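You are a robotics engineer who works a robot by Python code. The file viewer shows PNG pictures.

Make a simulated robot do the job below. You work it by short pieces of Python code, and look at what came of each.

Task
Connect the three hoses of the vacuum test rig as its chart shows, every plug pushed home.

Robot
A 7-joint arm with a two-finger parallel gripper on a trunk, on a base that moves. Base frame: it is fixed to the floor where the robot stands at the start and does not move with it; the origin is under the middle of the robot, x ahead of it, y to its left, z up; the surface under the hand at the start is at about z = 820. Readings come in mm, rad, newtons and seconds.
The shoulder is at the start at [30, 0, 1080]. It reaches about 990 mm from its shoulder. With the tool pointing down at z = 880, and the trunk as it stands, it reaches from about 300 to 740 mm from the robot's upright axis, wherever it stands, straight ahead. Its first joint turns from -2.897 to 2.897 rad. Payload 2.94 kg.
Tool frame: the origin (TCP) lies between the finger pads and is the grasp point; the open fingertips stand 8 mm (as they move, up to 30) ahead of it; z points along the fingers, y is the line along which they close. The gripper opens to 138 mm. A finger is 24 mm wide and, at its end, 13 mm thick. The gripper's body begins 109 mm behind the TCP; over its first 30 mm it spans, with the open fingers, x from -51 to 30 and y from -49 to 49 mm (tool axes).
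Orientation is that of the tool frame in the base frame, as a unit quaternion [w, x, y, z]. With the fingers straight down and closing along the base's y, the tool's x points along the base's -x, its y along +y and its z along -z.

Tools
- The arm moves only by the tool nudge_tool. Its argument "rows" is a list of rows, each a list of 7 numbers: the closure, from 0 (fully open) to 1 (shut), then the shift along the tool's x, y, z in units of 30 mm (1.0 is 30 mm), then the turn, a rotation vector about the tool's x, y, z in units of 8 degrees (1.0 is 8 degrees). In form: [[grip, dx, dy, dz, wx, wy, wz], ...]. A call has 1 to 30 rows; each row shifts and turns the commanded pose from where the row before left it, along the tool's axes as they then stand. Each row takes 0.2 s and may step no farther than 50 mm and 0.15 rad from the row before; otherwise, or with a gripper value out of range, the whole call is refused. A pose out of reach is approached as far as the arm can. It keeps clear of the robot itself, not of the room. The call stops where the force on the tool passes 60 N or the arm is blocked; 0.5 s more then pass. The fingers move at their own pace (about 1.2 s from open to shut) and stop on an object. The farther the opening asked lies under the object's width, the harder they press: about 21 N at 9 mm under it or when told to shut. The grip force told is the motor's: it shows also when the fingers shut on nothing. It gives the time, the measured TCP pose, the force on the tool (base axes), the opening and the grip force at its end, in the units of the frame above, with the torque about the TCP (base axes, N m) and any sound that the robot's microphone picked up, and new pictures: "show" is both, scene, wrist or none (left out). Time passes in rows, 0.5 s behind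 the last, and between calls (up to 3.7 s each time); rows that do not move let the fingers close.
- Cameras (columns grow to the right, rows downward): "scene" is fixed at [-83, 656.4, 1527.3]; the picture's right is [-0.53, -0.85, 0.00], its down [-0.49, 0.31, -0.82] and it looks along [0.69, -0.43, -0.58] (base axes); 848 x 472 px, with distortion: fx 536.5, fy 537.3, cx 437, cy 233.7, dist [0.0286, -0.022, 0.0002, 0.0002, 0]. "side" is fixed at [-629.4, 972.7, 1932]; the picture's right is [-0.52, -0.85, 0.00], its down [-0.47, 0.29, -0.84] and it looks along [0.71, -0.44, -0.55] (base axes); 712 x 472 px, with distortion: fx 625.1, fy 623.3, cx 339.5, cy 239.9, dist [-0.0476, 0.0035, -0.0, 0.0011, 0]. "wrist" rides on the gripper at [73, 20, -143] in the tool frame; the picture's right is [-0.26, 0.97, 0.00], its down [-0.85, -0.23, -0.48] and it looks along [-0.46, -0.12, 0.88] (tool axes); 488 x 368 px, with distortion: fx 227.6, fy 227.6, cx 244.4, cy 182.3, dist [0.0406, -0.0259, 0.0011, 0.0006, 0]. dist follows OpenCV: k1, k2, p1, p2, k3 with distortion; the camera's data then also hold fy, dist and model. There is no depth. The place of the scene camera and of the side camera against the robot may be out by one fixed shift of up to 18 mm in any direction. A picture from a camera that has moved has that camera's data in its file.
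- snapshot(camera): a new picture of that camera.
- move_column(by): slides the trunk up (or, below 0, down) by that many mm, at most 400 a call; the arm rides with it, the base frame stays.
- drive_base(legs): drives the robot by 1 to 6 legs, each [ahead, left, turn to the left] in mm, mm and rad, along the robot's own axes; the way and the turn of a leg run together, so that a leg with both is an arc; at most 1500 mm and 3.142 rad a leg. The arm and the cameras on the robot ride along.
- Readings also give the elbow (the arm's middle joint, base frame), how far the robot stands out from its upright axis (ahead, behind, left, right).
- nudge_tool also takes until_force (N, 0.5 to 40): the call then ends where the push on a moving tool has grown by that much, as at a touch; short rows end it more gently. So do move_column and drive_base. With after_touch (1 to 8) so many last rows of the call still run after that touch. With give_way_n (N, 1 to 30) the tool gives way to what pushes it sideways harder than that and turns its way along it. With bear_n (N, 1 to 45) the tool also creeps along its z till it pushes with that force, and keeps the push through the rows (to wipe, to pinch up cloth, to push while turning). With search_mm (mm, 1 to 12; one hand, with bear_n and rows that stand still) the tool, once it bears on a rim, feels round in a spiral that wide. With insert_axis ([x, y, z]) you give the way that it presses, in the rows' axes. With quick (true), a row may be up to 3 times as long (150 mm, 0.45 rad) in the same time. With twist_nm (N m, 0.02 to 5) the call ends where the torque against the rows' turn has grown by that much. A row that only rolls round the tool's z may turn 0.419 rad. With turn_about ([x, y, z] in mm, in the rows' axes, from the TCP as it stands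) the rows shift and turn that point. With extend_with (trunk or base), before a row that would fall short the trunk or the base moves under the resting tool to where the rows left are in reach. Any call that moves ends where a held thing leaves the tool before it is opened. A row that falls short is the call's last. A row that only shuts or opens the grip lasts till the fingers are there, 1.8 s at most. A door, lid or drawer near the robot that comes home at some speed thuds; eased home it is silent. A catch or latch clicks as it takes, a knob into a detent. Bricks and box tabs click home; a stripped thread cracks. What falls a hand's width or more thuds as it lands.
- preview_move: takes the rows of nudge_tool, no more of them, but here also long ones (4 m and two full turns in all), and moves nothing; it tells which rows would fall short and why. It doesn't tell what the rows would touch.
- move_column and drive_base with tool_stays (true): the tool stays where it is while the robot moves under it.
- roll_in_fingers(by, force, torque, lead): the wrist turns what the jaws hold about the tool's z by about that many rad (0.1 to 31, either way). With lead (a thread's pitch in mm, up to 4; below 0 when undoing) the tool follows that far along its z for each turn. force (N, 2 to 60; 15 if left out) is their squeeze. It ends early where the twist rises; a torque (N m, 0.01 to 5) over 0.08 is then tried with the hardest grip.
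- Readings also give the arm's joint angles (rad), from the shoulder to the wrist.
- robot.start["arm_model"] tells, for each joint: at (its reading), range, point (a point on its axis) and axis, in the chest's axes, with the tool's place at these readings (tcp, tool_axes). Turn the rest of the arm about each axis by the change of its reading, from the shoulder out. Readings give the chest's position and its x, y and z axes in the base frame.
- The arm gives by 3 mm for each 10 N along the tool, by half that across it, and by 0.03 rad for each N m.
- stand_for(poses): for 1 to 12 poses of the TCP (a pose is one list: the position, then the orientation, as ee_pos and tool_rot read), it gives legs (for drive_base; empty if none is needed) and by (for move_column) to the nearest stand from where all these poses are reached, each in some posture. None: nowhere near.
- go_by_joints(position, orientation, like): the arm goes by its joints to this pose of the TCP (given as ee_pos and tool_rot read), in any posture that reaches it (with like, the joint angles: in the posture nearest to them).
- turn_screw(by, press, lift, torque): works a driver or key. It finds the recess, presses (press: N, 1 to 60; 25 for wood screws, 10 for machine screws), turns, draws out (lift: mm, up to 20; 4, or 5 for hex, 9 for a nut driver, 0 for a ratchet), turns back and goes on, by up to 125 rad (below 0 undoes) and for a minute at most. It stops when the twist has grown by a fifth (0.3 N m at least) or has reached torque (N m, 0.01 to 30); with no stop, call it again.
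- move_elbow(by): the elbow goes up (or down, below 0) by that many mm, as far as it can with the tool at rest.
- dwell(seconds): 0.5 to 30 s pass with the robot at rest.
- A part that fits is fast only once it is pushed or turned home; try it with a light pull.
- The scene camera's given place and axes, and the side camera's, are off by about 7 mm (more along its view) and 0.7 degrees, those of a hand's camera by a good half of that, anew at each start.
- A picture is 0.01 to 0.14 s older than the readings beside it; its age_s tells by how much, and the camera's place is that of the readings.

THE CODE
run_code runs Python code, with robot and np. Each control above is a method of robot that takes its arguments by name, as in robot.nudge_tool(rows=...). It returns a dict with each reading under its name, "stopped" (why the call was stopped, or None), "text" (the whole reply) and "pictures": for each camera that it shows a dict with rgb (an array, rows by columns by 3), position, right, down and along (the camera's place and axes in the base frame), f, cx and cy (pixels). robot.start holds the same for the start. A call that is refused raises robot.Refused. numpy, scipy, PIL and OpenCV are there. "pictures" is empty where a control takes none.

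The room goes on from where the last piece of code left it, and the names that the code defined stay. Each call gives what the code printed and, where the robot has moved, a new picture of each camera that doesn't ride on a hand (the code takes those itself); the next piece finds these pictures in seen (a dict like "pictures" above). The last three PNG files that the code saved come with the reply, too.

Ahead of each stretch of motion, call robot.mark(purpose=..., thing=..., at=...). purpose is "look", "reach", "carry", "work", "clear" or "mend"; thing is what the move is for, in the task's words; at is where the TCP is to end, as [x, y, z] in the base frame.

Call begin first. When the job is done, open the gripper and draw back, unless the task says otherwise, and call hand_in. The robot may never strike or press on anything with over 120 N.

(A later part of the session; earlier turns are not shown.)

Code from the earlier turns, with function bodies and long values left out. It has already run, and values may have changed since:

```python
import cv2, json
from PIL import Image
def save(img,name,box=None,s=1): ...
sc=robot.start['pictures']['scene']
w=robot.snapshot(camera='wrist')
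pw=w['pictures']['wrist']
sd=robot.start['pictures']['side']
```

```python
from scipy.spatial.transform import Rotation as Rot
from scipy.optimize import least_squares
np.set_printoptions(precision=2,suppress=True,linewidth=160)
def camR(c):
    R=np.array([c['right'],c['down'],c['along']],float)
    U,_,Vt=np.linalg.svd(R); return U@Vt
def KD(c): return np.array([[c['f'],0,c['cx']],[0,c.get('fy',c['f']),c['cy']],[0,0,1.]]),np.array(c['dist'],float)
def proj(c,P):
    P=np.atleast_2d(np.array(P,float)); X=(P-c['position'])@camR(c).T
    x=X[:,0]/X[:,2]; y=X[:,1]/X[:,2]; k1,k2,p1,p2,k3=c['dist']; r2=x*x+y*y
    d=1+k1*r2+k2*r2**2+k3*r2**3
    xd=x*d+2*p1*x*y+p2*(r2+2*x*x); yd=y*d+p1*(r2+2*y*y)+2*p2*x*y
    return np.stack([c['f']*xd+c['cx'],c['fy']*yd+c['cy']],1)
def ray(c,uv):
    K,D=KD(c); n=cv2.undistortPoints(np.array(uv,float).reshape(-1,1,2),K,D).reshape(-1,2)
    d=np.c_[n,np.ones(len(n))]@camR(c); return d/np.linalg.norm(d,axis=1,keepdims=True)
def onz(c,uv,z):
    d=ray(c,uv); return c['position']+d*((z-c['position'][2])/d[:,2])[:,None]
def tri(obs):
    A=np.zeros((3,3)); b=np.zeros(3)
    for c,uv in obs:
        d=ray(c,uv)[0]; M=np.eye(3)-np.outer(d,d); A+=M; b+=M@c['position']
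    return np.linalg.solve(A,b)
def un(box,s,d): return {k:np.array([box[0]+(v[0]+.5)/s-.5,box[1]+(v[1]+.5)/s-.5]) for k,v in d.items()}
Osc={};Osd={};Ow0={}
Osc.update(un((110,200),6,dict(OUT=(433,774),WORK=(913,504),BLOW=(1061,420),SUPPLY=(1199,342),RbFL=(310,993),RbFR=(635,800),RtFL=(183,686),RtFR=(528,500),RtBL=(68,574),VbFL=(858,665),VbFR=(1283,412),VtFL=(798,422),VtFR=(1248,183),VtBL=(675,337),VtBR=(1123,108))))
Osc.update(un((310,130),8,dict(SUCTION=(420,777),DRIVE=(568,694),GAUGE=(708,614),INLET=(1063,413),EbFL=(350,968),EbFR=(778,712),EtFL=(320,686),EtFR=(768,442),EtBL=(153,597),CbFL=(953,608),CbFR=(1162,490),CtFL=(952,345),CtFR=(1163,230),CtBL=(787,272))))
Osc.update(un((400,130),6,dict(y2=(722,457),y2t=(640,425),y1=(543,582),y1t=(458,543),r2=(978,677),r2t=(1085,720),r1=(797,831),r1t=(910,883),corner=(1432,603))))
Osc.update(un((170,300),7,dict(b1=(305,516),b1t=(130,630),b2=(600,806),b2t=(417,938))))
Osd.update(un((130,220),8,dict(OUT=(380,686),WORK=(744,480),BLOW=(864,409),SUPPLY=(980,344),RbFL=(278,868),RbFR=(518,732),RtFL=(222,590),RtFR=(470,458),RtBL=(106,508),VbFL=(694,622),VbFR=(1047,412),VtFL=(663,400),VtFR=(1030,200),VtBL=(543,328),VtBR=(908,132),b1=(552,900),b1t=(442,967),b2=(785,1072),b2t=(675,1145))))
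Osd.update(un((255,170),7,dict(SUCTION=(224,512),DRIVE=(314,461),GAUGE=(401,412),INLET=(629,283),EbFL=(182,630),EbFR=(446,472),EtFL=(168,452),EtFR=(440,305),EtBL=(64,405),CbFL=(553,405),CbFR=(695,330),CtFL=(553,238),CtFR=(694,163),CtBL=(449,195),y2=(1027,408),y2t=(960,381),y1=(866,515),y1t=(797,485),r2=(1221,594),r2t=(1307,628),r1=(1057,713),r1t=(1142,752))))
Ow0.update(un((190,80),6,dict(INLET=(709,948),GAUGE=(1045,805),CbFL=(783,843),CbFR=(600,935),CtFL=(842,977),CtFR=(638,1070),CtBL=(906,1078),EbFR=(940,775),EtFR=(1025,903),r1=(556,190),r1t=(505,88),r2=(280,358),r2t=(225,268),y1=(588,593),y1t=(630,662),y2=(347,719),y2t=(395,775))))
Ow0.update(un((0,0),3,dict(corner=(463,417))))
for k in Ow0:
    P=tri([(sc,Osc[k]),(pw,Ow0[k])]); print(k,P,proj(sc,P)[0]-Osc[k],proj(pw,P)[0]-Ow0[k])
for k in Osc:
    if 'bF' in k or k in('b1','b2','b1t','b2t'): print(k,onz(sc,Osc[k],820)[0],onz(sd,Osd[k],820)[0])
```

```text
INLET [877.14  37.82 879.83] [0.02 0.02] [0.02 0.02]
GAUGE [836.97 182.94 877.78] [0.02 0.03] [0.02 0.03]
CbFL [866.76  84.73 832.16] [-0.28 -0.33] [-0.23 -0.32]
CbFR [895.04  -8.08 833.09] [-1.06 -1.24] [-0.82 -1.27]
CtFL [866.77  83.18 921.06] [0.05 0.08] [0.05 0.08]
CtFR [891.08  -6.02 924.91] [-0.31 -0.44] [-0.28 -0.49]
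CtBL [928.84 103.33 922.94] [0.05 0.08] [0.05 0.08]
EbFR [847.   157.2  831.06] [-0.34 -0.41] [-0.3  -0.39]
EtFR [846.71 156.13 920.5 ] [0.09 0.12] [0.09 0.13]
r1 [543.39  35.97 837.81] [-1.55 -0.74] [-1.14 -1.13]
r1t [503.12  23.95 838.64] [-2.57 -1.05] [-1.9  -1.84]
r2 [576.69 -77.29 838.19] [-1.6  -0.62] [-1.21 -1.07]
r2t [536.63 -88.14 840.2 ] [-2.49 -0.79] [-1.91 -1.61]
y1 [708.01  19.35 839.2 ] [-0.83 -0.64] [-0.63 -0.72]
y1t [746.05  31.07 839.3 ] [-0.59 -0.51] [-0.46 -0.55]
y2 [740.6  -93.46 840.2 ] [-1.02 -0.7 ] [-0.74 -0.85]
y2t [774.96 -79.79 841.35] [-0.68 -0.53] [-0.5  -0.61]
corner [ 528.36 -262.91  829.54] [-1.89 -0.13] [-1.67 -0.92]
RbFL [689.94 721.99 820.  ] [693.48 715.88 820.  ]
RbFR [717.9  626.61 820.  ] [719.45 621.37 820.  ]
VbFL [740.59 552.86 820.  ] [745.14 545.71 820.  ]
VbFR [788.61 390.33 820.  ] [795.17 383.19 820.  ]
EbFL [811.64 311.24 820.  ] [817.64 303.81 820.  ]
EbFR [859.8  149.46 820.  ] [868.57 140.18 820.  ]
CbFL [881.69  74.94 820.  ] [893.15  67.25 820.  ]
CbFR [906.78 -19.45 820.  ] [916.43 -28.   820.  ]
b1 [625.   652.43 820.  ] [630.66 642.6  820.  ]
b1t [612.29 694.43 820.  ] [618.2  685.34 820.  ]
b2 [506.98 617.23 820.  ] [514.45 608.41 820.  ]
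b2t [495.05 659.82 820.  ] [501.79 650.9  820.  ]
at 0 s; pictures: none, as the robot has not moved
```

```python
save(sd['rgb'],'a.png',(360,230,712,472),4)
save(sd['rgb'],'b.png',(390,20,520,190),7)
save(sc['rgb'],'c.png',(540,0,700,130),8)
def qR(q): return Rot.from_quat([q[1],q[2],q[3],q[0]]).as_matrix()
def Rq(R):
    x,y,z,w=Rot.from_matrix(R).as_quat(); return [w,x,y,z]
def adj(c,d):
    # d: shift(3, camera axes) and rotation (3, deg, camera axes)
    R=camR(c); c2=dict(c); c2['position']=np.array(c['position'])+d[:3]@R
    R2=Rot.from_rotvec(np.radians(d[3:6])).as_matrix().T@R
    c2['right'],c2['down'],c2['along']=R2; return c2
names=sorted(Osc)
def rigv(ph): return np.array([np.cos(ph),np.sin(ph),0]),np.array([-np.sin(ph),np.cos(ph),0])
P0={k:(tri([(sc,Osc[k]),(pw,Ow0[k])]) if k in Ow0 else onz(sc,Osc[k],830 if ('bF' in k or k[0]=='b') else (875 if k.isupper() else 920))[0]) for k in names}
def unpack(x):
    sh=x[0:3]; c1=adj(sc,x[3:9]); c2=adj(sd,x[9:15]); c1['position']=c1['position']+sh; c2['position']=c2['position']+sh
    return c1,c2,adj(pw,x[15:21]),x[21],x[22],x[23],x[24],dict(zip(names,x[25:].reshape(-1,3)))
def res(x):
    c1,c2,c3,zt,ph,zp,zpl,P=unpack(x); r=[x[0:3]/9,x[3:9]/[5,5,8,.5,.5,.5],x[9:15]/[5,5,8,.5,.5,.5],x[15:21]/[3,3,4,.3,.3,.3],[(zt-820)/5]]
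    for c,O in((c1,Osc),(c2,Osd),(c3,Ow0)):
        ks=list(O); r.append(((proj(c,[P[k] for k in ks])-np.array([O[k] for k in ks]))/0.4).ravel())
    a,l=rigv(ph)
    r.append([(P[k][2]-zt)/.5 for k in names if 'bF' in k or k=='corner'])
    r.append([(P[k][2]-zpl)/.7 for k in ('b1','b2','r1','r2','y1','y2')])
    for pre,ps in dict(R=['OUT'],V=['WORK','BLOW','SUPPLY'],E=['SUCTION','DRIVE','GAUGE'],C=['INLET']).items():
        f=[P[pre+s]@a for s in('bFL','bFR','tFL','tFR')]+[P[k]@a for k in ps]
        r.append((np.array(f)-np.mean(f))/.7)
        r.append([(P[pre+'bFL']-P[pre+'tFL'])@l/.7,(P[pre+'bFR']-P[pre+'tFR'])@l/.7,(P[pre+'tFL'][2]-P[pre+'tFR'][2])/.7,(P[pre+'tFL'][2]-P[pre+'tBL'][2])/.7,(P[pre+'tFL']-P[pre+'tBL'])@l/.7])
    r.append([(P[k][2]-zp)/3 for k in names if k.isupper()])
    return np.concatenate([np.ravel(v) for v in r])
x0=np.r_[np.zeros(21),825,0.29,875,835,np.array([P0[k] for k in names]).ravel()]
s=least_squares(res,x0); c1,c2,c3,zt,ph,zp,zpl,P=unpack(s.x)
print(s.cost,s.x[:21],zt,np.degrees(ph),zp,zpl)
A,L=rigv(ph); UP=np.array([0,0,1.])
for k in names: print(k,P[k],np.array([P[k]@A,P[k]@L,P[k][2]-zt]))
```

```text
38.00638142626443 [ 3.18  9.24 -9.83 -2.39  0.01  0.29  0.18  0.08 -0.15 -0.55  2.89  2.52  0.02 -0.08  0.12 -1.08  0.35 -1.4   0.12  0.22 -0.05] 820.6502893727575 16.893389265379874 867.3425867548377 827.6757104471793
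BLOW [759.32 481.74 867.53] [866.54 240.3   46.88]
CbFL [877.89  89.36 820.67] [ 865.98 -169.6     0.01]
CbFR [906.15  -4.79 820.65] [ 865.66 -267.9    -0.  ]
CtBL [942.14 108.5  911.38] [ 933.01 -169.96   90.73]
CtFL [877.69  88.89 911.33] [ 865.65 -170.     90.68]
CtFR [906.37  -4.42 911.54] [ 865.98 -267.61   90.89]
DRIVE [831.46 242.13 867.26] [865.94  -9.94  46.61]
EbFL [806.6  323.72 820.63] [865.87  75.36  -0.02]
EbFR [855.64 163.02 820.74] [866.09 -92.66   0.09]
EtBL [869.73 343.16 911.21] [931.92  75.62  90.55]
EtFL [806.84 323.83 911.41] [866.12  75.39  90.76]
EtFR [855.66 162.81 911.22] [866.05 -92.87  90.57]
GAUGE [847.03 189.66 867.2 ] [865.59 -64.67  46.55]
INLET [891.87  40.96 866.42] [ 865.29 -219.97   45.77]
OUT [698.36 682.75 868.2 ] [866.63 450.35  47.55]
RbFL [684.22 729.59 820.63] [866.71 499.27  -0.02]
RbFR [712.   636.31 820.53] [866.18 401.95  -0.12]
RtBL [747.04 748.37 936.66] [932.28 498.99 116.01]
RtFL [684.08 729.2  936.72] [866.46 498.95 116.06]
RtFR [712.5  637.17 936.89] [866.91 402.63 116.24]
SUCTION [815.44 294.97 867.59] [865.96  45.29  46.94]
SUPPLY [775.26 429.18 867.23] [866.52 185.38  46.58]
VbFL [734.92 562.46 820.67] [866.65 324.63   0.02]
VbFR [783.5  402.1  820.68] [866.54 157.07   0.03]
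VtBL [797.63 581.6  916.78] [932.21 324.72  96.13]
VtBR [840.56 423.31 921.38] [927.3  160.79 100.73]
VtFL [734.92 562.23 916.97] [866.59 324.4   96.32]
VtFR [783.32 402.09 916.75] [866.36 157.11  96.1 ]
WORK [743.32 534.42 867.31] [866.54 295.36  46.66]
b1 [613.32 660.85 827.77] [778.89 454.1    7.12]
b1t [600.54 702.07 828.13] [778.65 497.26   7.48]
b2 [498.47 626.68 827.71] [659.06 454.79   7.06]
b2t [486.21 668.28 828.1 ] [659.42 498.16   7.45]
corner [ 533.52 -262.77  820.67] [ 434.14 -406.47    0.02]
r1 [548.11  40.47 827.76] [ 536.21 -120.55    7.11]
r1t [506.92  28.09 829.01] [ 493.21 -120.43    8.36]
r2 [582.7  -74.88 827.57] [ 535.8  -240.98    6.92]
r2t [541.64 -86.54 829.64] [ 493.12 -240.2     8.99]
y1 [716.34  23.14 827.62] [ 692.15 -186.02    6.97]
y1t [755.31  34.92 827.03] [ 732.86 -186.07    6.38]
y2 [751.01 -92.38 827.62] [ 691.76 -306.63    6.97]
y2t [786.42 -78.71 828.27] [ 729.61 -303.84    7.62]
at 0 s; pictures: a.png, b.png, c.png
```

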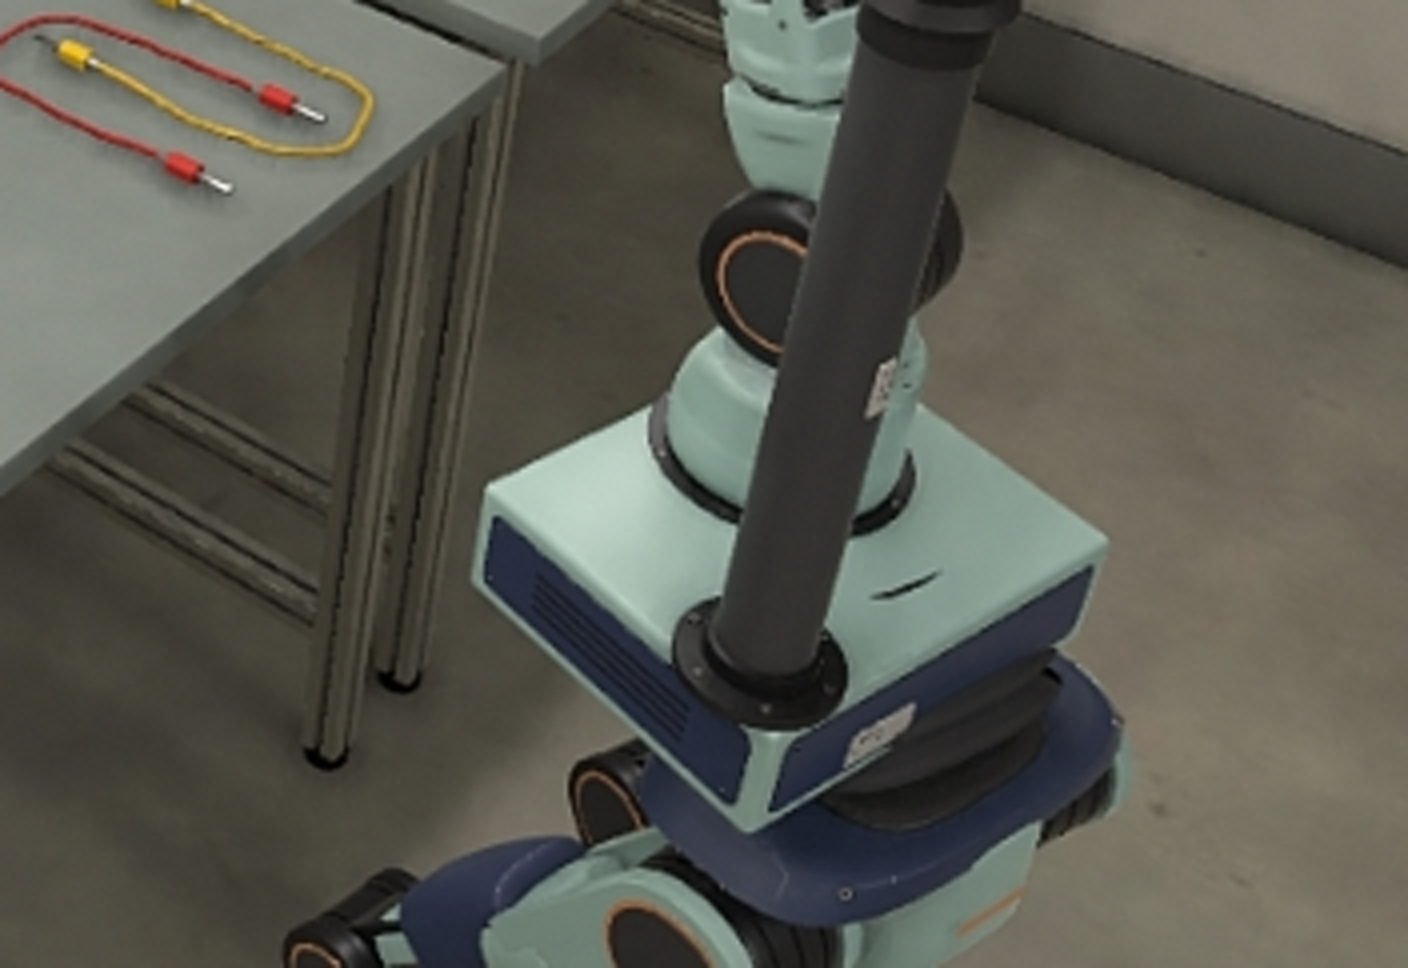

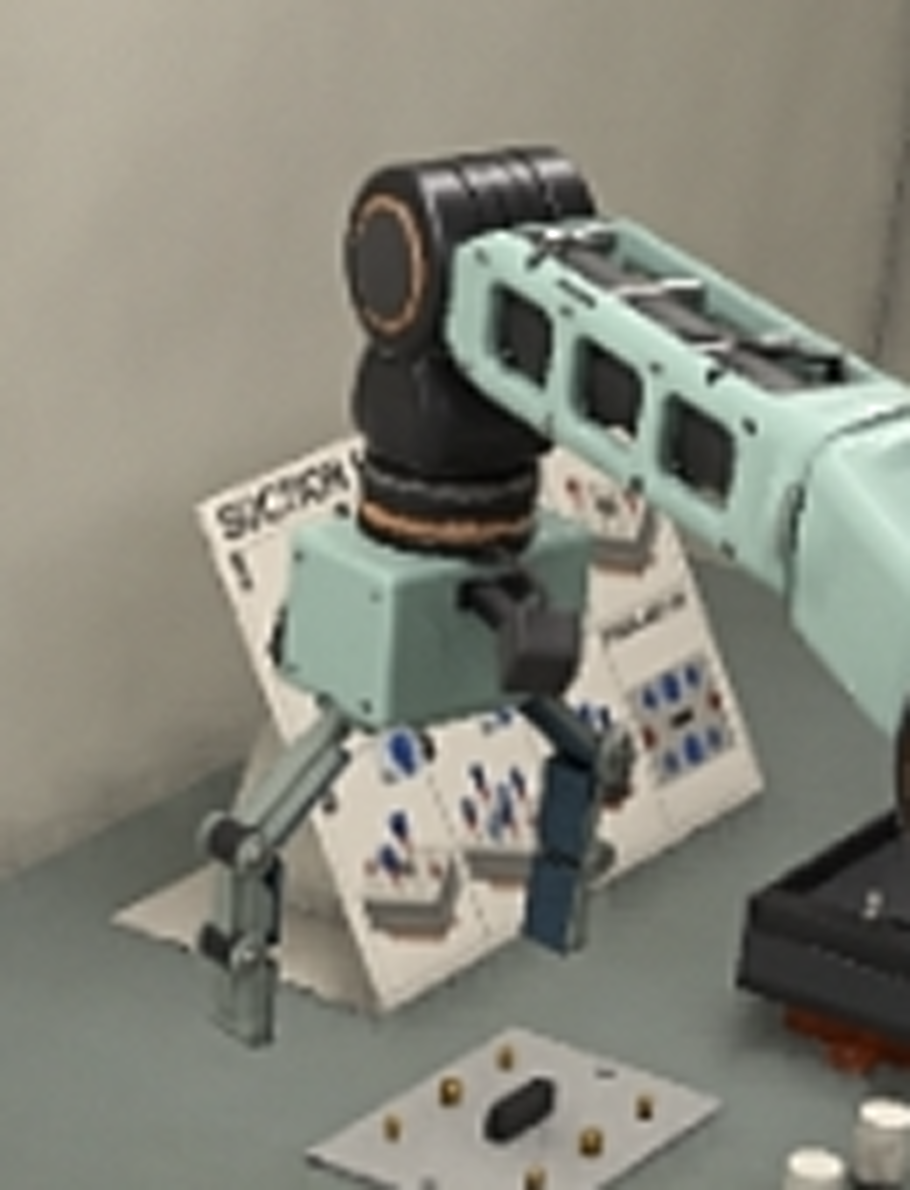

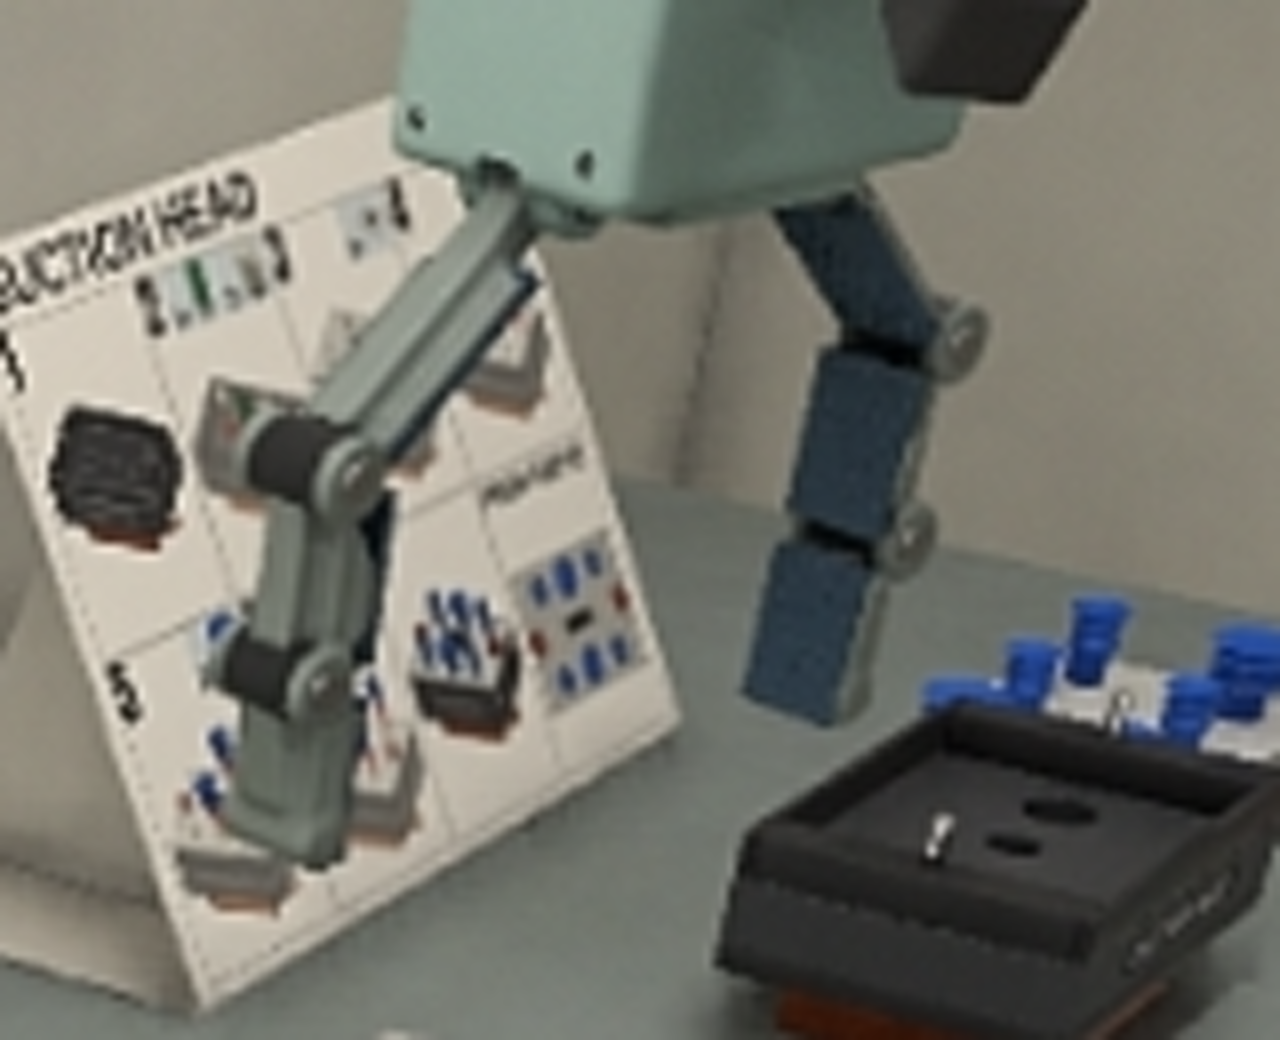

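```python
st=robot.start
R0=qR(st['tool_rot']); p0=np.array(st['ee_pos'])
def totool(c,p,R):
    c2=dict(c); c2['position']=(np.array(c['position'])-p)@R
    for k in('right','down','along'): c2[k]=np.array(c[k])@R
    return c2
WT=totool(pw,p0,R0); print({k:np.round(WT[k],4).tolist() for k in('position','right','down','along')})
for P_ in ([12,69,8],[-12,69,8],[12,-69,8],[-12,-69,8]): print(P_,(proj(WT,P_)[0]+.5)*3-.5)
for nm,us,uw in(('knuckle+',(349,470),(1352,541)),('distal+',(318,686),(1168,438)),('knuckle-',(962,335),(187,790)),('distal-',(912,540),(330,640)),('tip- +x',(832,726),(455,545)),('tip- -x',(742,693),(493,617))):
    a_=un((540,0),8,{0:us})[0]; b_=un((0,0),3,{0:uw})[0]
    X=tri([(c1,a_),(c3,b_)]); print(nm,(X-p0)@R0,proj(c1,X)[0]-a_)
save(pw['rgb'],'a.png',(320,115,420,215),12)
save(pw['rgb'],'b.png',(90,165,190,265),12)
AM=st['arm_model']
def fk(q):
    R=np.eye(3); t=np.zeros(3); pts=[]
    for i in range(7):
        p=np.array(AM['point'][i]); ax=np.array(AM['axis'][i]); ax=ax/np.linalg.norm(ax)
        pts.append(R@p+t)
        Ri=Rot.from_rotvec(ax*(q[i]-AM['at'][i])).as_matrix()
        t=R@(p-Ri@p)+t; R=R@Ri
    return R@np.array(AM['tcp'])+t,R@np.array(AM['tool_axes']).T,pts
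for q4 in (0.035,.3,.6,.9,1.256):
    q=list(AM['at']); q[3]=q4; _,_,pts=fk(q); print(q4,np.linalg.norm(pts[5]-pts[1]))
def Rpl(psi,th):
    d=np.cos(psi)*A+np.sin(psi)*L
    z=np.sin(th)*d-np.cos(th)*UP; x=-np.cos(th)*d-np.sin(th)*UP
    return np.stack([x,np.cross(z,x),z],1)
def W(a,l,h): return a*A+l*L+(zt+h)*UP
def ALH(p): p=np.array(p); return np.array([p@A,p@L,p[2]-zt])
print(Rpl(0,0)); print(robot.stand_for(poses=[list(W(840,450,70))+Rq(Rpl(0,np.radians(20))),list(W(840,-220,70))+Rq(Rpl(0,np.radians(20)))])['text'])
# chart corners
for nm,u1,u2 in(('chartBL',(158,241),(159,251)),('chartTL',(92,60),(139,143)),('chartBR',(391,138),(306,178))):
    print(nm,ALH(tri([(c1,u1),(c2,u2)])))
```

```text
{'position': [71.9155, 20.6845, -142.303], 'right': [-0.2625, 0.9649, 0.0015], 'down': [-0.8495, -0.2302, -0.475], 'along': [-0.4579, -0.1259, 0.8801]}
[12, 69, 8] [1014.41  406.5 ]
[-12, 69, 8] [1021.86  501.13]
[12, -69, 8] [450.78 548.68]
[-12, -69, 8] [491.83 625.48]
knuckle+ [ 10.41  86.48 -66.31] [0.84 1.31]
distal+ [ 10.64  85.45 -25.65] [0.92 0.92]
knuckle- [ 15.9  -76.75 -70.71] [ 1.1  -0.19]
distal- [ 12.27 -81.17 -27.47] [ 0.87 -0.03]
tip- +x [ 11.43 -69.37  10.34] [0.4  0.04]
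tip- -x [-11.97 -69.17  10.49] [0.73 0.17]
0.035 711.1929773168365
0.3 712.345086958026
0.6 698.5896268807207
0.9 669.1486817780301
1.256 614.7951828136194
[[-0.96 -0.29  0.  ]
 [-0.29  0.96  0.  ]
 [-0.    0.   -1.  ]]
legs: [[225.0, 150.0, 0.0]]
by: 0.0
chartBL [997.07 399.93 138.36]
chartTL [999.99 397.68 456.93]
chartBR [1008.89 -190.    127.79]
at 0 s; pictures: scene, side, a.png, b.png
```

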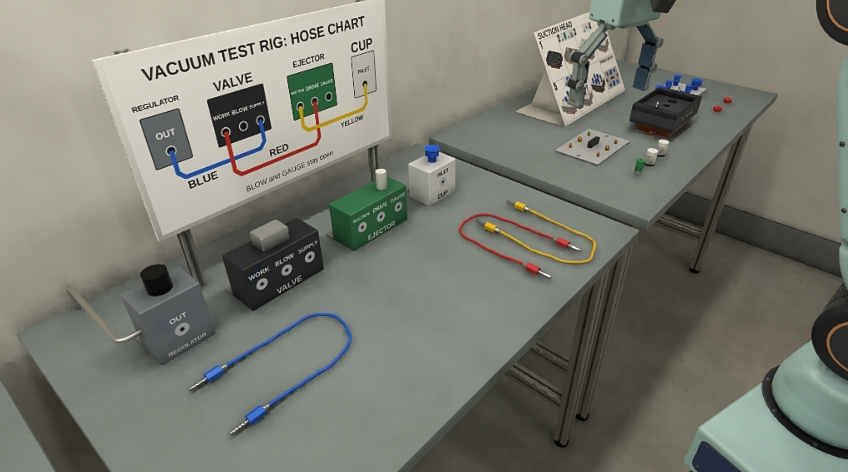

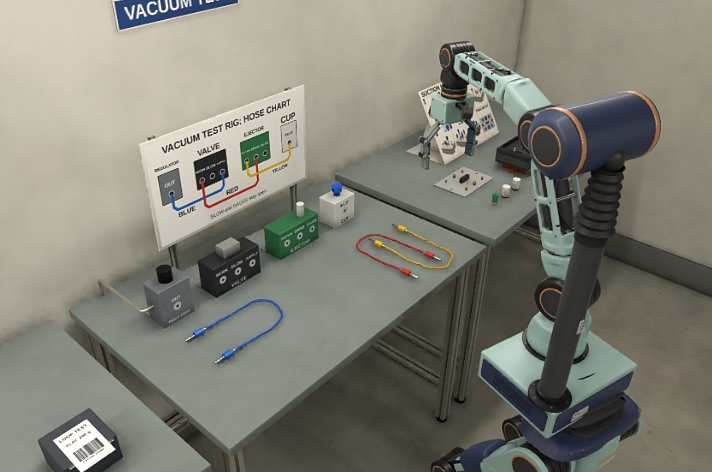

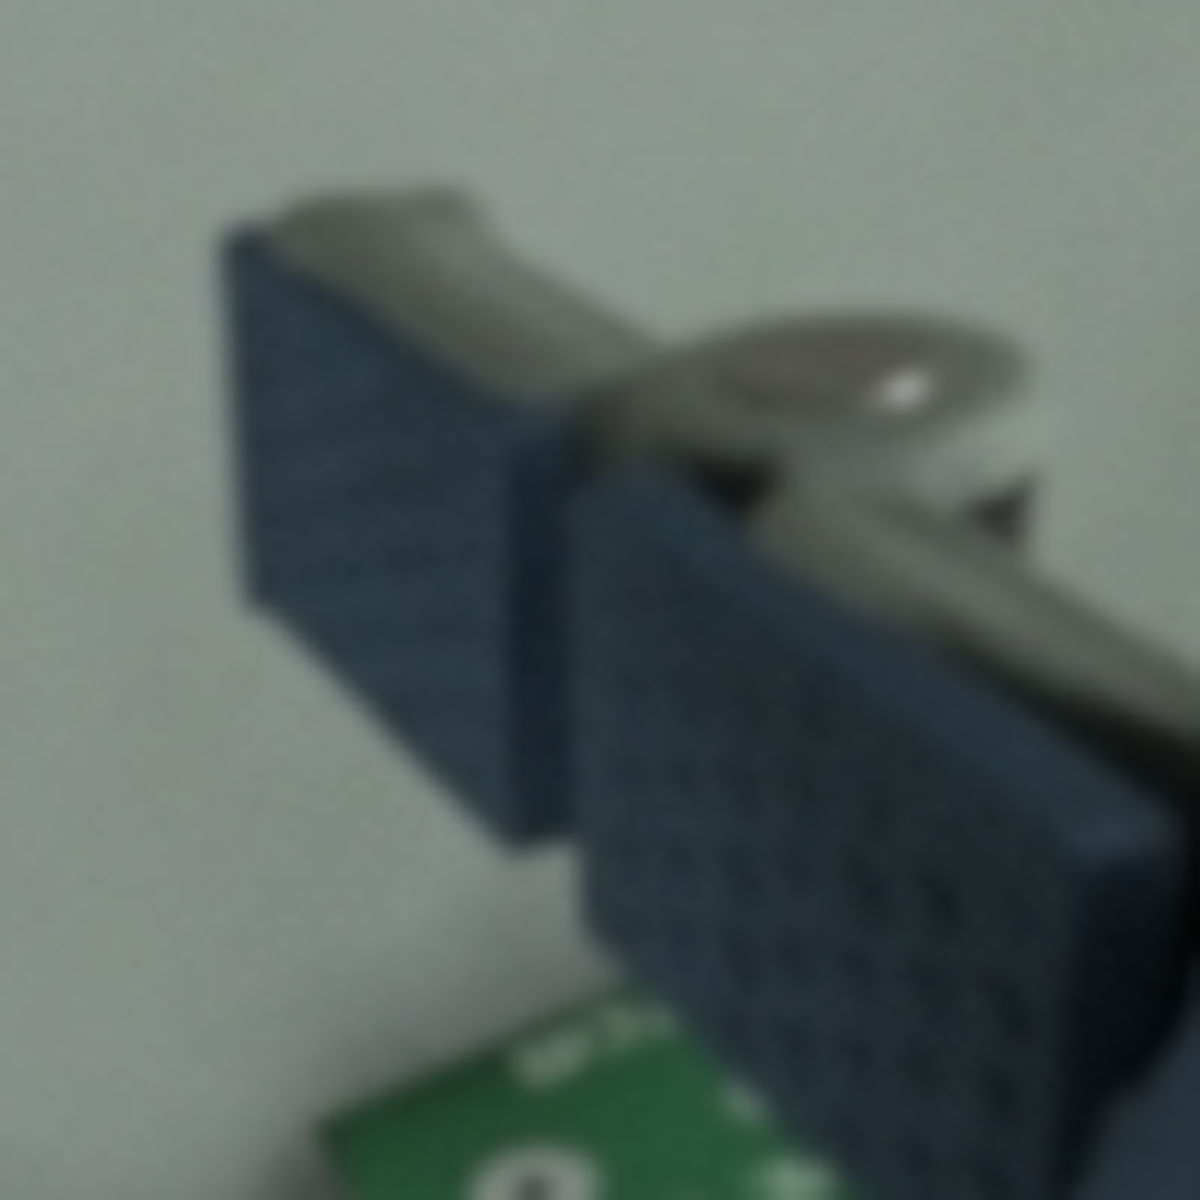

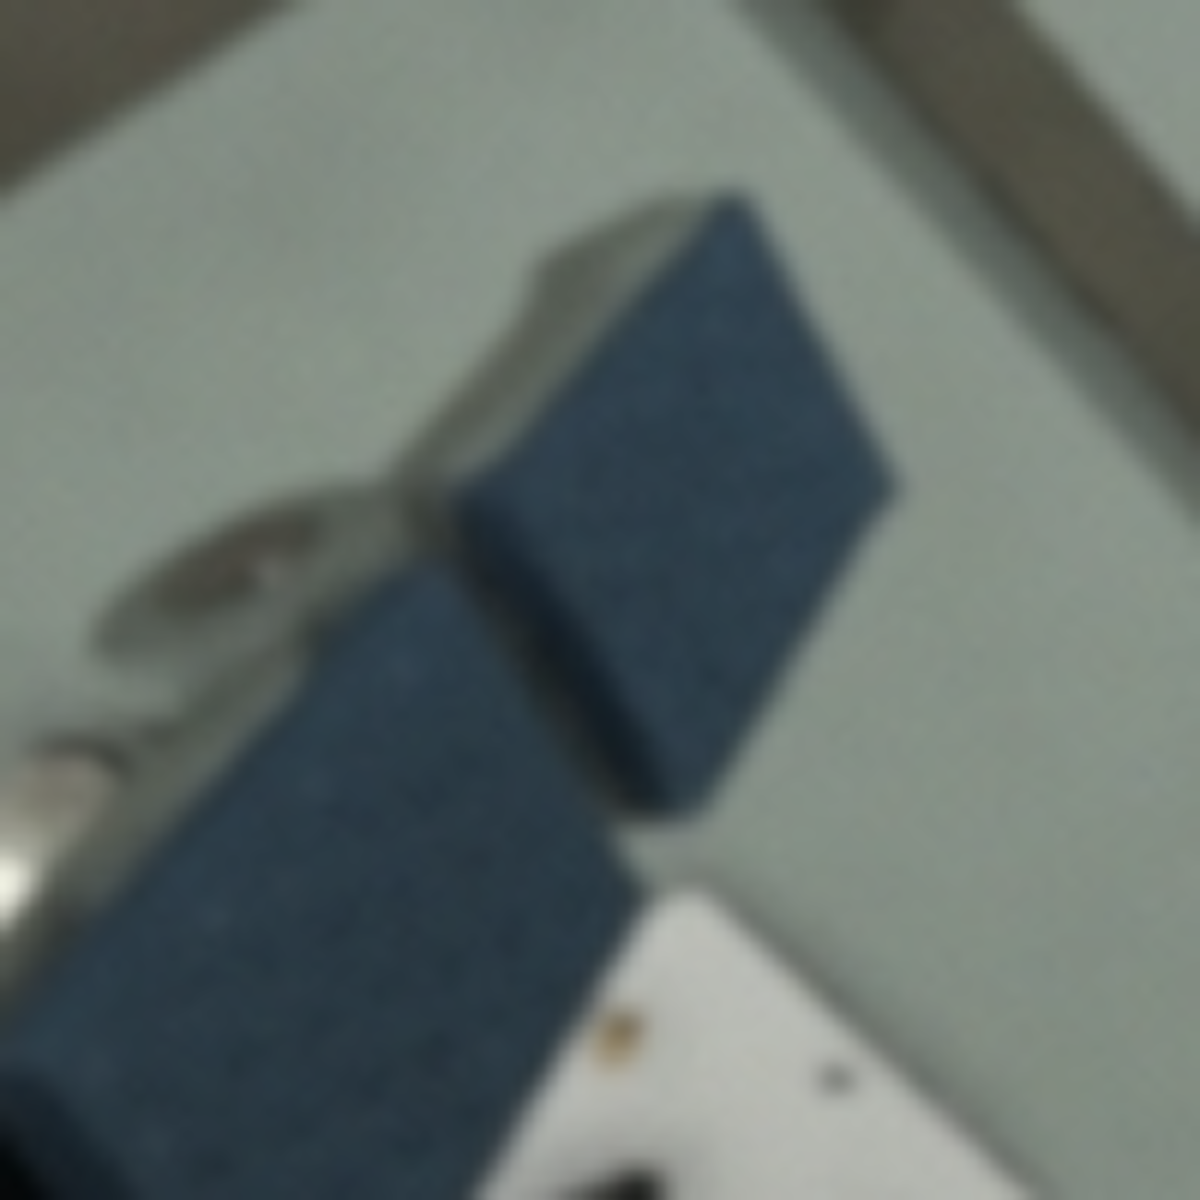

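```python
LOG=[]; VIEWS=[]
cur=dict(robot.start)
def upd(r,quiet=False):
    global cur
    cur=r; LOG.append({k:v for k,v in r.items() if k!='pictures'})
    if not quiet:
        print(r['text']); print('ALH',ALH(r['ee_pos']),'F(alh)',np.array([np.dot(r['ft_force'],A),np.dot(r['ft_force'],L),r['ft_force'][2]]))
    return r
def pose(): return np.array(cur['ee_pos'],float),qR(cur['tool_rot'])
def snap(cams=('wrist','scene','side')):
    v={}
    for c in cams: v[c]=robot.snapshot(camera=c)['pictures'][c]
    v['p'],v['R']=pose(); v['w']=cur['gripper_width']; VIEWS.append(v); return v
tgt=135*A+115*L; D=tgt[:2]-np.array([-0.6,2.7]); turn=ph+0.001
h=turn/2; leg=np.array([[np.cos(h),np.sin(h)],[-np.sin(h),np.cos(h)]])@D/(np.sin(h)/h)
print(leg,turn)
robot.mark(purpose='reach',thing='blue hose plug',at=[float(v) for v in W(135+500,115-36,382)])
r=upd(robot.drive_base(legs=[[float(leg[0]),float(leg[1]),float(turn)]]))
v=snap(); save(v['wrist']['rgb'],'a.png',None,3)
t_=totool(v['wrist'],v['p'],v['R']); print({k:np.round(t_[k],4).tolist() for k in('position','right','down','along')})
```

```text
[117.33 131.24] 0.2958452645019449
t: 1.9
ee_pos: [582.8, 264.3, 1200.9]
tool_rot: [0.0, -0.151, 0.989, 0.0]
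ft_force: [-0.9, -0.3, 0.4]
moment: [0.05, 0.02, 0.0]
gripper_width: 138.1
grasp_force: 0.1
joint angles: [-0.195, 0.271, -0.361, 1.255, 0.093, 1.632, -0.147]
elbow: [238.8, 208.0, 1418.6]
trunk travel left (down, up): [-300.0, 154.0]
robot x, y, heading: [89.5, 147.1, 0.299]
stands out: [551.0, 283.0, 283.0, 283.0]
chest position: [93.5, 149.3, 1080.0]
chest axes: [[0.9548, 0.2973, 0.0002], [-0.2973, 0.9548, 0.0003], [-0.0001, -0.0004, 1.0]]
ALH [634.45  83.54 380.25] F(alh) [-0.95 -0.03  0.4 ]
{'position': [72.2395, 20.2804, -144.3], 'right': [-0.2619, 0.9651, 0.0011], 'down': [-0.8491, -0.2299, -0.4756], 'along': [-0.4587, -0.1255, 0.8797]}
at 2 s; pictures: scene, side, a.png
```

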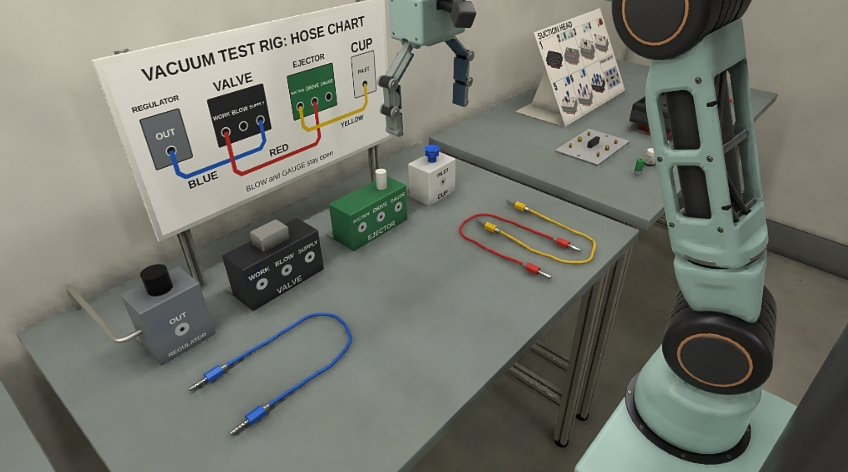

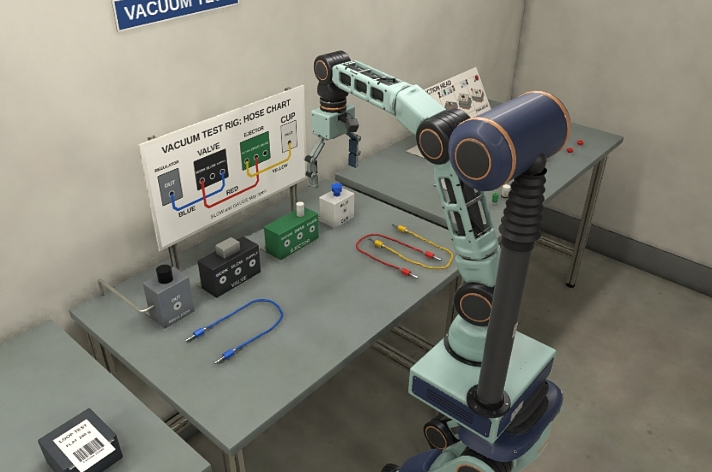

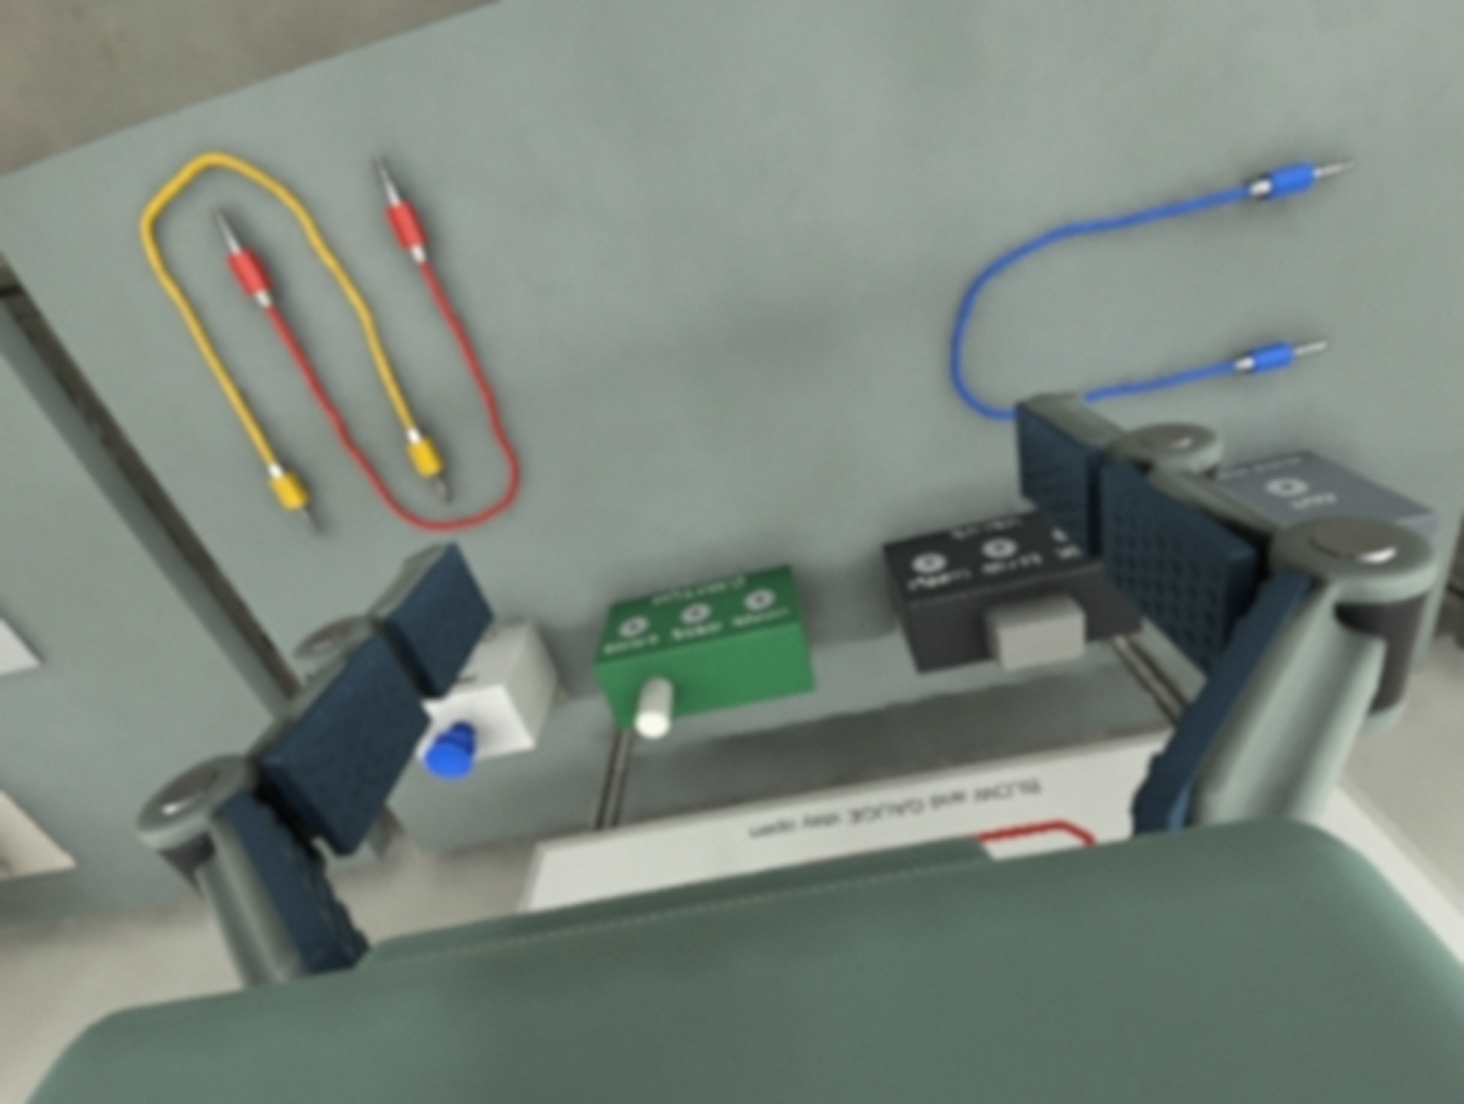

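```python
from scipy import ndimage as ndi
PORTS=['OUT','WORK','BLOW','SUPPLY','SUCTION','DRIVE','GAUGE','INLET']
CAL=dict(x=s.x.copy(),P=P,c1=c1,c2=c2,dw=s.x[15:21].copy())
def wc(v): return adj(v['wrist'],CAL['dw'])
def fitport(c,img,X,rad=14.,free=False,R1=11.,R0=3.6,mask=None):
    g=img.astype(float).mean(2); uv=proj(c,X)[0]
    ext=proj(c,[X+rad*1.6*(np.cos(t)*L+np.sin(t)*UP) for t in np.linspace(0,6.28,16)])
    x0,y0=np.floor(ext.min(0)-4).astype(int); x1,y1=np.ceil(ext.max(0)+5).astype(int)
    x0=max(x0,0);y0=max(y0,0);x1=min(x1,g.shape[1]);y1=min(y1,g.shape[0])
    S=5; xs=x0+(np.arange((x1-x0)*S)+.5)/S-.5; ys=y0+(np.arange((y1-y0)*S)+.5)/S-.5
    U,V=np.meshgrid(xs,ys); d=ray(c,np.c_[U.ravel(),V.ravel()])
    Q=c['position']+d*(((X-c['position'])@A)/(d@A))[:,None]-X
    ql=(Q@L).reshape(U.shape); qz=Q[:,2].reshape(U.shape); sub=g[y0:y1,x0:x1]
    dn=lambda m: m.reshape(y1-y0,S,x1-x0,S).mean((1,3))
    def mod(p,m):
        r=np.hypot(ql-p[0],qz-p[1]); r1,r0=(p[3],p[4]) if free else (R1,R0)
        a1=dn(ndi.gaussian_filter(np.clip((r1-r)/.6+.5,0,1),abs(p[2])*S)); a0=dn(ndi.gaussian_filter(np.clip((r0-r)/.6+.5,0,1),abs(p[2])*S))
        M=np.c_[np.ones(m.sum()),a1[m],a0[m]]; co=np.linalg.lstsq(M,sub[m],rcond=None)[0]; return M@co-sub[m]
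    best=None
    for dl in(-4,-2,0,2,4):
        for dz in(-4,-2,0,2,4):
            m=np.hypot(dn(ql)-dl,dn(qz)-dz)<rad; e=mod([dl,dz,.6,R1,R0],m); sc_=e.std()/sub[m].std()
            if best is None or sc_<best[0]: best=(sc_,dl,dz)
    p=np.array([best[1],best[2],.6]+([R1,R0] if free else []),float)
    for it in range(2):
        m=np.hypot(dn(ql)-p[0],dn(qz)-p[1])<rad
        if mask is not None: m&=mask[y0:y1,x0:x1]
        o=least_squares(lambda q:mod(q,m),p,diff_step=None,x_scale=1.,method='lm'); p=o.x
    return proj(c,X+p[0]*L+p[1]*UP)[0],p,o.fun.std()/sub[m].std()
for k in PORTS:
    uv,p,e=fitport(c1,sc['rgb'],P[k],free=(k!='INLET')); print('scene',k,uv-Osc[k],p,round(e,2))
v1=VIEWS[0]
for k in ['OUT','BLOW','SUPPLY','SUCTION','DRIVE','GAUGE']:
    uv,p,e=fitport(wc(v1),v1['wrist']['rgb'],P[k]); print('w1',k,(uv+.5)*3-.5,p,round(e,2))
for k in ['b1','b2','r1','r2','y1','y2']: print(k,(proj(wc(v1),P[k])[0]+.5)*3-.5)
```

```text
scene OUT [0.02 0.12] [ 0.02 -0.18  0.34 12.29  3.96] 0.11
scene WORK [-0.12 -0.04] [ 0.17  0.37  0.29 12.    3.78] 0.13
scene BLOW [-0.05 -0.03] [ 0.11  0.02  0.27 11.95  3.85] 0.13
scene SUPPLY [-0.05 -0.09] [ 0.14  0.27  0.24 12.03  4.02] 0.16
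scene SUCTION [-0.1   0.01] [ 0.15  0.09  0.23 12.24  3.87] 0.17
scene DRIVE [-0.06 -0.09] [ 0.13  0.24  0.26 12.17  3.84] 0.2
scene GAUGE [-0.09  0.03] [ 0.05  0.39  0.31 11.89  3.97] 0.16
scene INLET [0.03 0.1 ] [-0.34  0.55  0.19] 0.14
w1 OUT [1286.43  486.5 ] [ 3.77 -3.85  0.92] 0.24
w1 BLOW [999.05 548.24] [ 2.1  -3.49  1.15] 0.24
w1 SUPPLY [928.77 563.13] [ 1.48 -3.67  1.19] 0.27
w1 SUCTION [758.92 599.57] [ 0.15 -4.07  1.08] 0.26
w1 DRIVE [695.29 613.26] [-0.05 -4.18  0.86] 0.19
w1 GAUGE [633.22 626.65] [-0.45 -4.06  1.04] 0.22
b1 [1265.07  361.63]
b2 [1283.92  185.53]
r1 [407.88 229.39]
r2 [250.42 275.6 ]
y1 [425.93 460.25]
y2 [289.4  494.55]
at 2 s; pictures: none, as the robot has not moved
```

```python
import functools
fitport=functools.partial(fitport,R1=12.,R0=3.9,rad=15.)
for k in PORTS:
    Osc[k]=fitport(c1,sc['rgb'],P[k])[0]; Osd[k]=fitport(c2,sd['rgb'],P[k])[0]
for k in('INLET','GAUGE'): Ow0[k]=fitport(c3,pw['rgb'],P[k])[0]
Ow1={k:fitport(wc(v1),v1['wrist']['rgb'],P[k])[0] for k in ['OUT','BLOW','SUPPLY','SUCTION','DRIVE','GAUGE']}
def cmask(img,col):
    f=img.astype(float); r,g,b=f[...,0],f[...,1],f[...,2]
    return {'b':b-np.maximum(r,g*.9)-5,'r':r-np.maximum(g,b),'y':np.minimum(r,g)-b}[col]
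def blob(c,img,X,col,d,hl=17,hw=13):
    m=cmask(img,col); n=np.cross(UP,d)
    pts=proj(c,[X+i*hl*d+j*hw*n+k*9*UP for i in(-1,1) for j in(-1,1) for k in(-1,1)])
    hull=cv2.convexHull((pts*16).astype(np.int32)); M=np.zeros(m.shape,np.uint8); cv2.fillConvexPoly(M,hull,1,shift=4)
    top=np.percentile(m[M>0],90); wgt=np.clip((m-0.25*top)/(0.45*top),0,1)*M
    return np.array(ndi.center_of_mass(wgt))[::-1]
DIR=dict(b1=L,b2=L,r1=-A,r2=-A,y1=A,y2=A)
for k in DIR:
    X=P[k].copy()
    for it in range(3):
        uv=blob(wc(v1),v1['wrist']['rgb'],X,k[0],DIR[k]); X=onz(wc(v1),uv,X[2])[0]
    Ow1[k]=uv; print(k,(uv+.5)*3-.5,blob(c1,sc['rgb'],P[k],k[0],DIR[k])-Osc[k])
WOBS=[(pw,Ow0),(v1['wrist'],Ow1)]
TOBS=[]  # (tool point, wrist pixel)
for Pt,uv in un((320,115),12,{(12,69,8):(222,232),(-12,69,8):(245,600)}).items(): TOBS.append((Pt,uv))
for Pt,uv in un((90,165),12,{(12,-69,8):(742,180),(-12,-69,8):(903,488)}).items(): TOBS.append((Pt,uv))
EXTRA=[]
def res(x):
    c1,c2,_,zt_,ph_,zp,zpl,P=unpack(x); r=[x[0:3]/9,x[3:9]/[5,5,8,.5,.5,.5],x[9:15]/[5,5,8,.5,.5,.5],x[15:21]/[3,3,4,.3,.3,.3],[(zt_-820)/5]]
    for c,O in [(c1,Osc),(c2,Osd)]+[(adj(c,x[15:21]),O) for c,O in WOBS]:
        ks=list(O); sg=np.array([.15 if k.isupper() else .5 for k in ks])[:,None]
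        r.append(((proj(c,[P[k] for k in ks])-np.array([O[k] for k in ks]))/sg).ravel())
    a,l=rigv(ph_)
    r.append([(P[k][2]-zt_)/.5 for k in names if 'bF' in k or k=='corner'])
    r.append([(P[k][2]-zpl)/.5 for k in ('b1','b2','r1','r2','y1','y2')])
    for pre,ps in dict(R=['OUT'],V=['WORK','BLOW','SUPPLY'],E=['SUCTION','DRIVE','GAUGE'],C=['INLET']).items():
        f=[P[pre+s]@a for s in('bFL','bFR','tFL','tFR')]+[P[k]@a for k in ps]
        r.append((np.array(f)-np.mean(f))/.5)
        r.append([(P[pre+'bFL']-P[pre+'tFL'])@l/.7,(P[pre+'bFR']-P[pre+'tFR'])@l/.7,(P[pre+'tFL'][2]-P[pre+'tFR'][2])/.7,(P[pre+'tFL'][2]-P[pre+'tBL'][2])/.7,(P[pre+'tFL']-P[pre+'tBL'])@l/.7])
    r.append([(P[k][2]-zp)/.5 for k in PORTS]); f=np.array([P[k]@a for k in PORTS]); r.append((f-f.mean())/.5)
    for e in EXTRA: r.append(e(x,c1,c2,zt_,P))
    return np.concatenate([np.ravel(v) for v in r])
def ba(show=PORTS+list(DIR)):
    global c1,c2,zt,ph,P,A,L
    s=least_squares(res,CAL['x'],loss='soft_l1',f_scale=2.); c1,c2,_,zt,ph,zp,zpl,P=unpack(s.x); A,L=rigv(ph)
    CAL.update(x=s.x.copy(),P=P,c1=c1,c2=c2,dw=s.x[15:21].copy())
    print('cost',round(s.cost,1),'dw',s.x[15:21],'zt',round(zt,2),'ph',round(np.degrees(ph),2),'zp',round(zp,2),'zpl',round(zpl,2))
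    for k in show: print(k,P[k],ALH(P[k]))
ba()
for Pt,uv in TOBS: print(Pt,proj(adj(WT,CAL['dw']),Pt)[0]-uv)
```

```text
b1 [1271.72  357.26] [ 0.19 -0.5 ]
b2 [1291.38  179.57] [-0.09 -0.91]
r1 [405.35 224.99] [-0.42 -0.33]
r2 [248.77 271.63] [-0.38 -0.34]
y1 [424.72 457.27] [-0.23 -0.33]
y2 [288.76 490.92] [-0.37 -0.33]
cost 30.6 dw [-2.47  0.08 -0.97 -0.22  0.12 -0.24] zt 820.9 ph 16.94 zp 867.76 zpl 829.09
OUT [697.91 680.59 867.76] [865.92 447.73  46.86]
WORK [743.18 532.43 867.78] [866.06 292.81  46.88]
BLOW [759.23 479.71 867.87] [866.05 237.7   46.97]
SUPPLY [775.33 427.12 867.75] [866.14 182.7   46.85]
SUCTION [816.25 292.8  867.81] [866.14  42.29  46.91]
DRIVE [832.26 240.07 867.84] [866.1  -12.82  46.94]
GAUGE [848.1  187.54 867.87] [865.95 -67.68  46.97]
INLET [893.41  38.42 867.35] [ 865.84 -223.54   46.45]
b1 [611.4  658.76 829.23] [776.8  452.06   8.33]
b2 [496.98 624.28 829.19] [657.3  452.41   8.29]
r1 [549.31  36.97 829.06] [ 536.25 -124.67    8.17]
r2 [584.19 -77.97 829.02] [ 536.13 -244.79    8.12]
y1 [717.62  20.23 829.  ] [ 692.38 -189.72    8.1 ]
y2 [752.47 -95.08 829.04] [ 692.12 -310.18    8.14]
(12, 69, 8) [2.61 0.98]
(-12, 69, 8) [2.76 1.69]
(12, -69, 8) [1.87 1.64]
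(-12, -69, 8) [1.77 1.49]
at 2 s; pictures: none, as the robot has not moved
```

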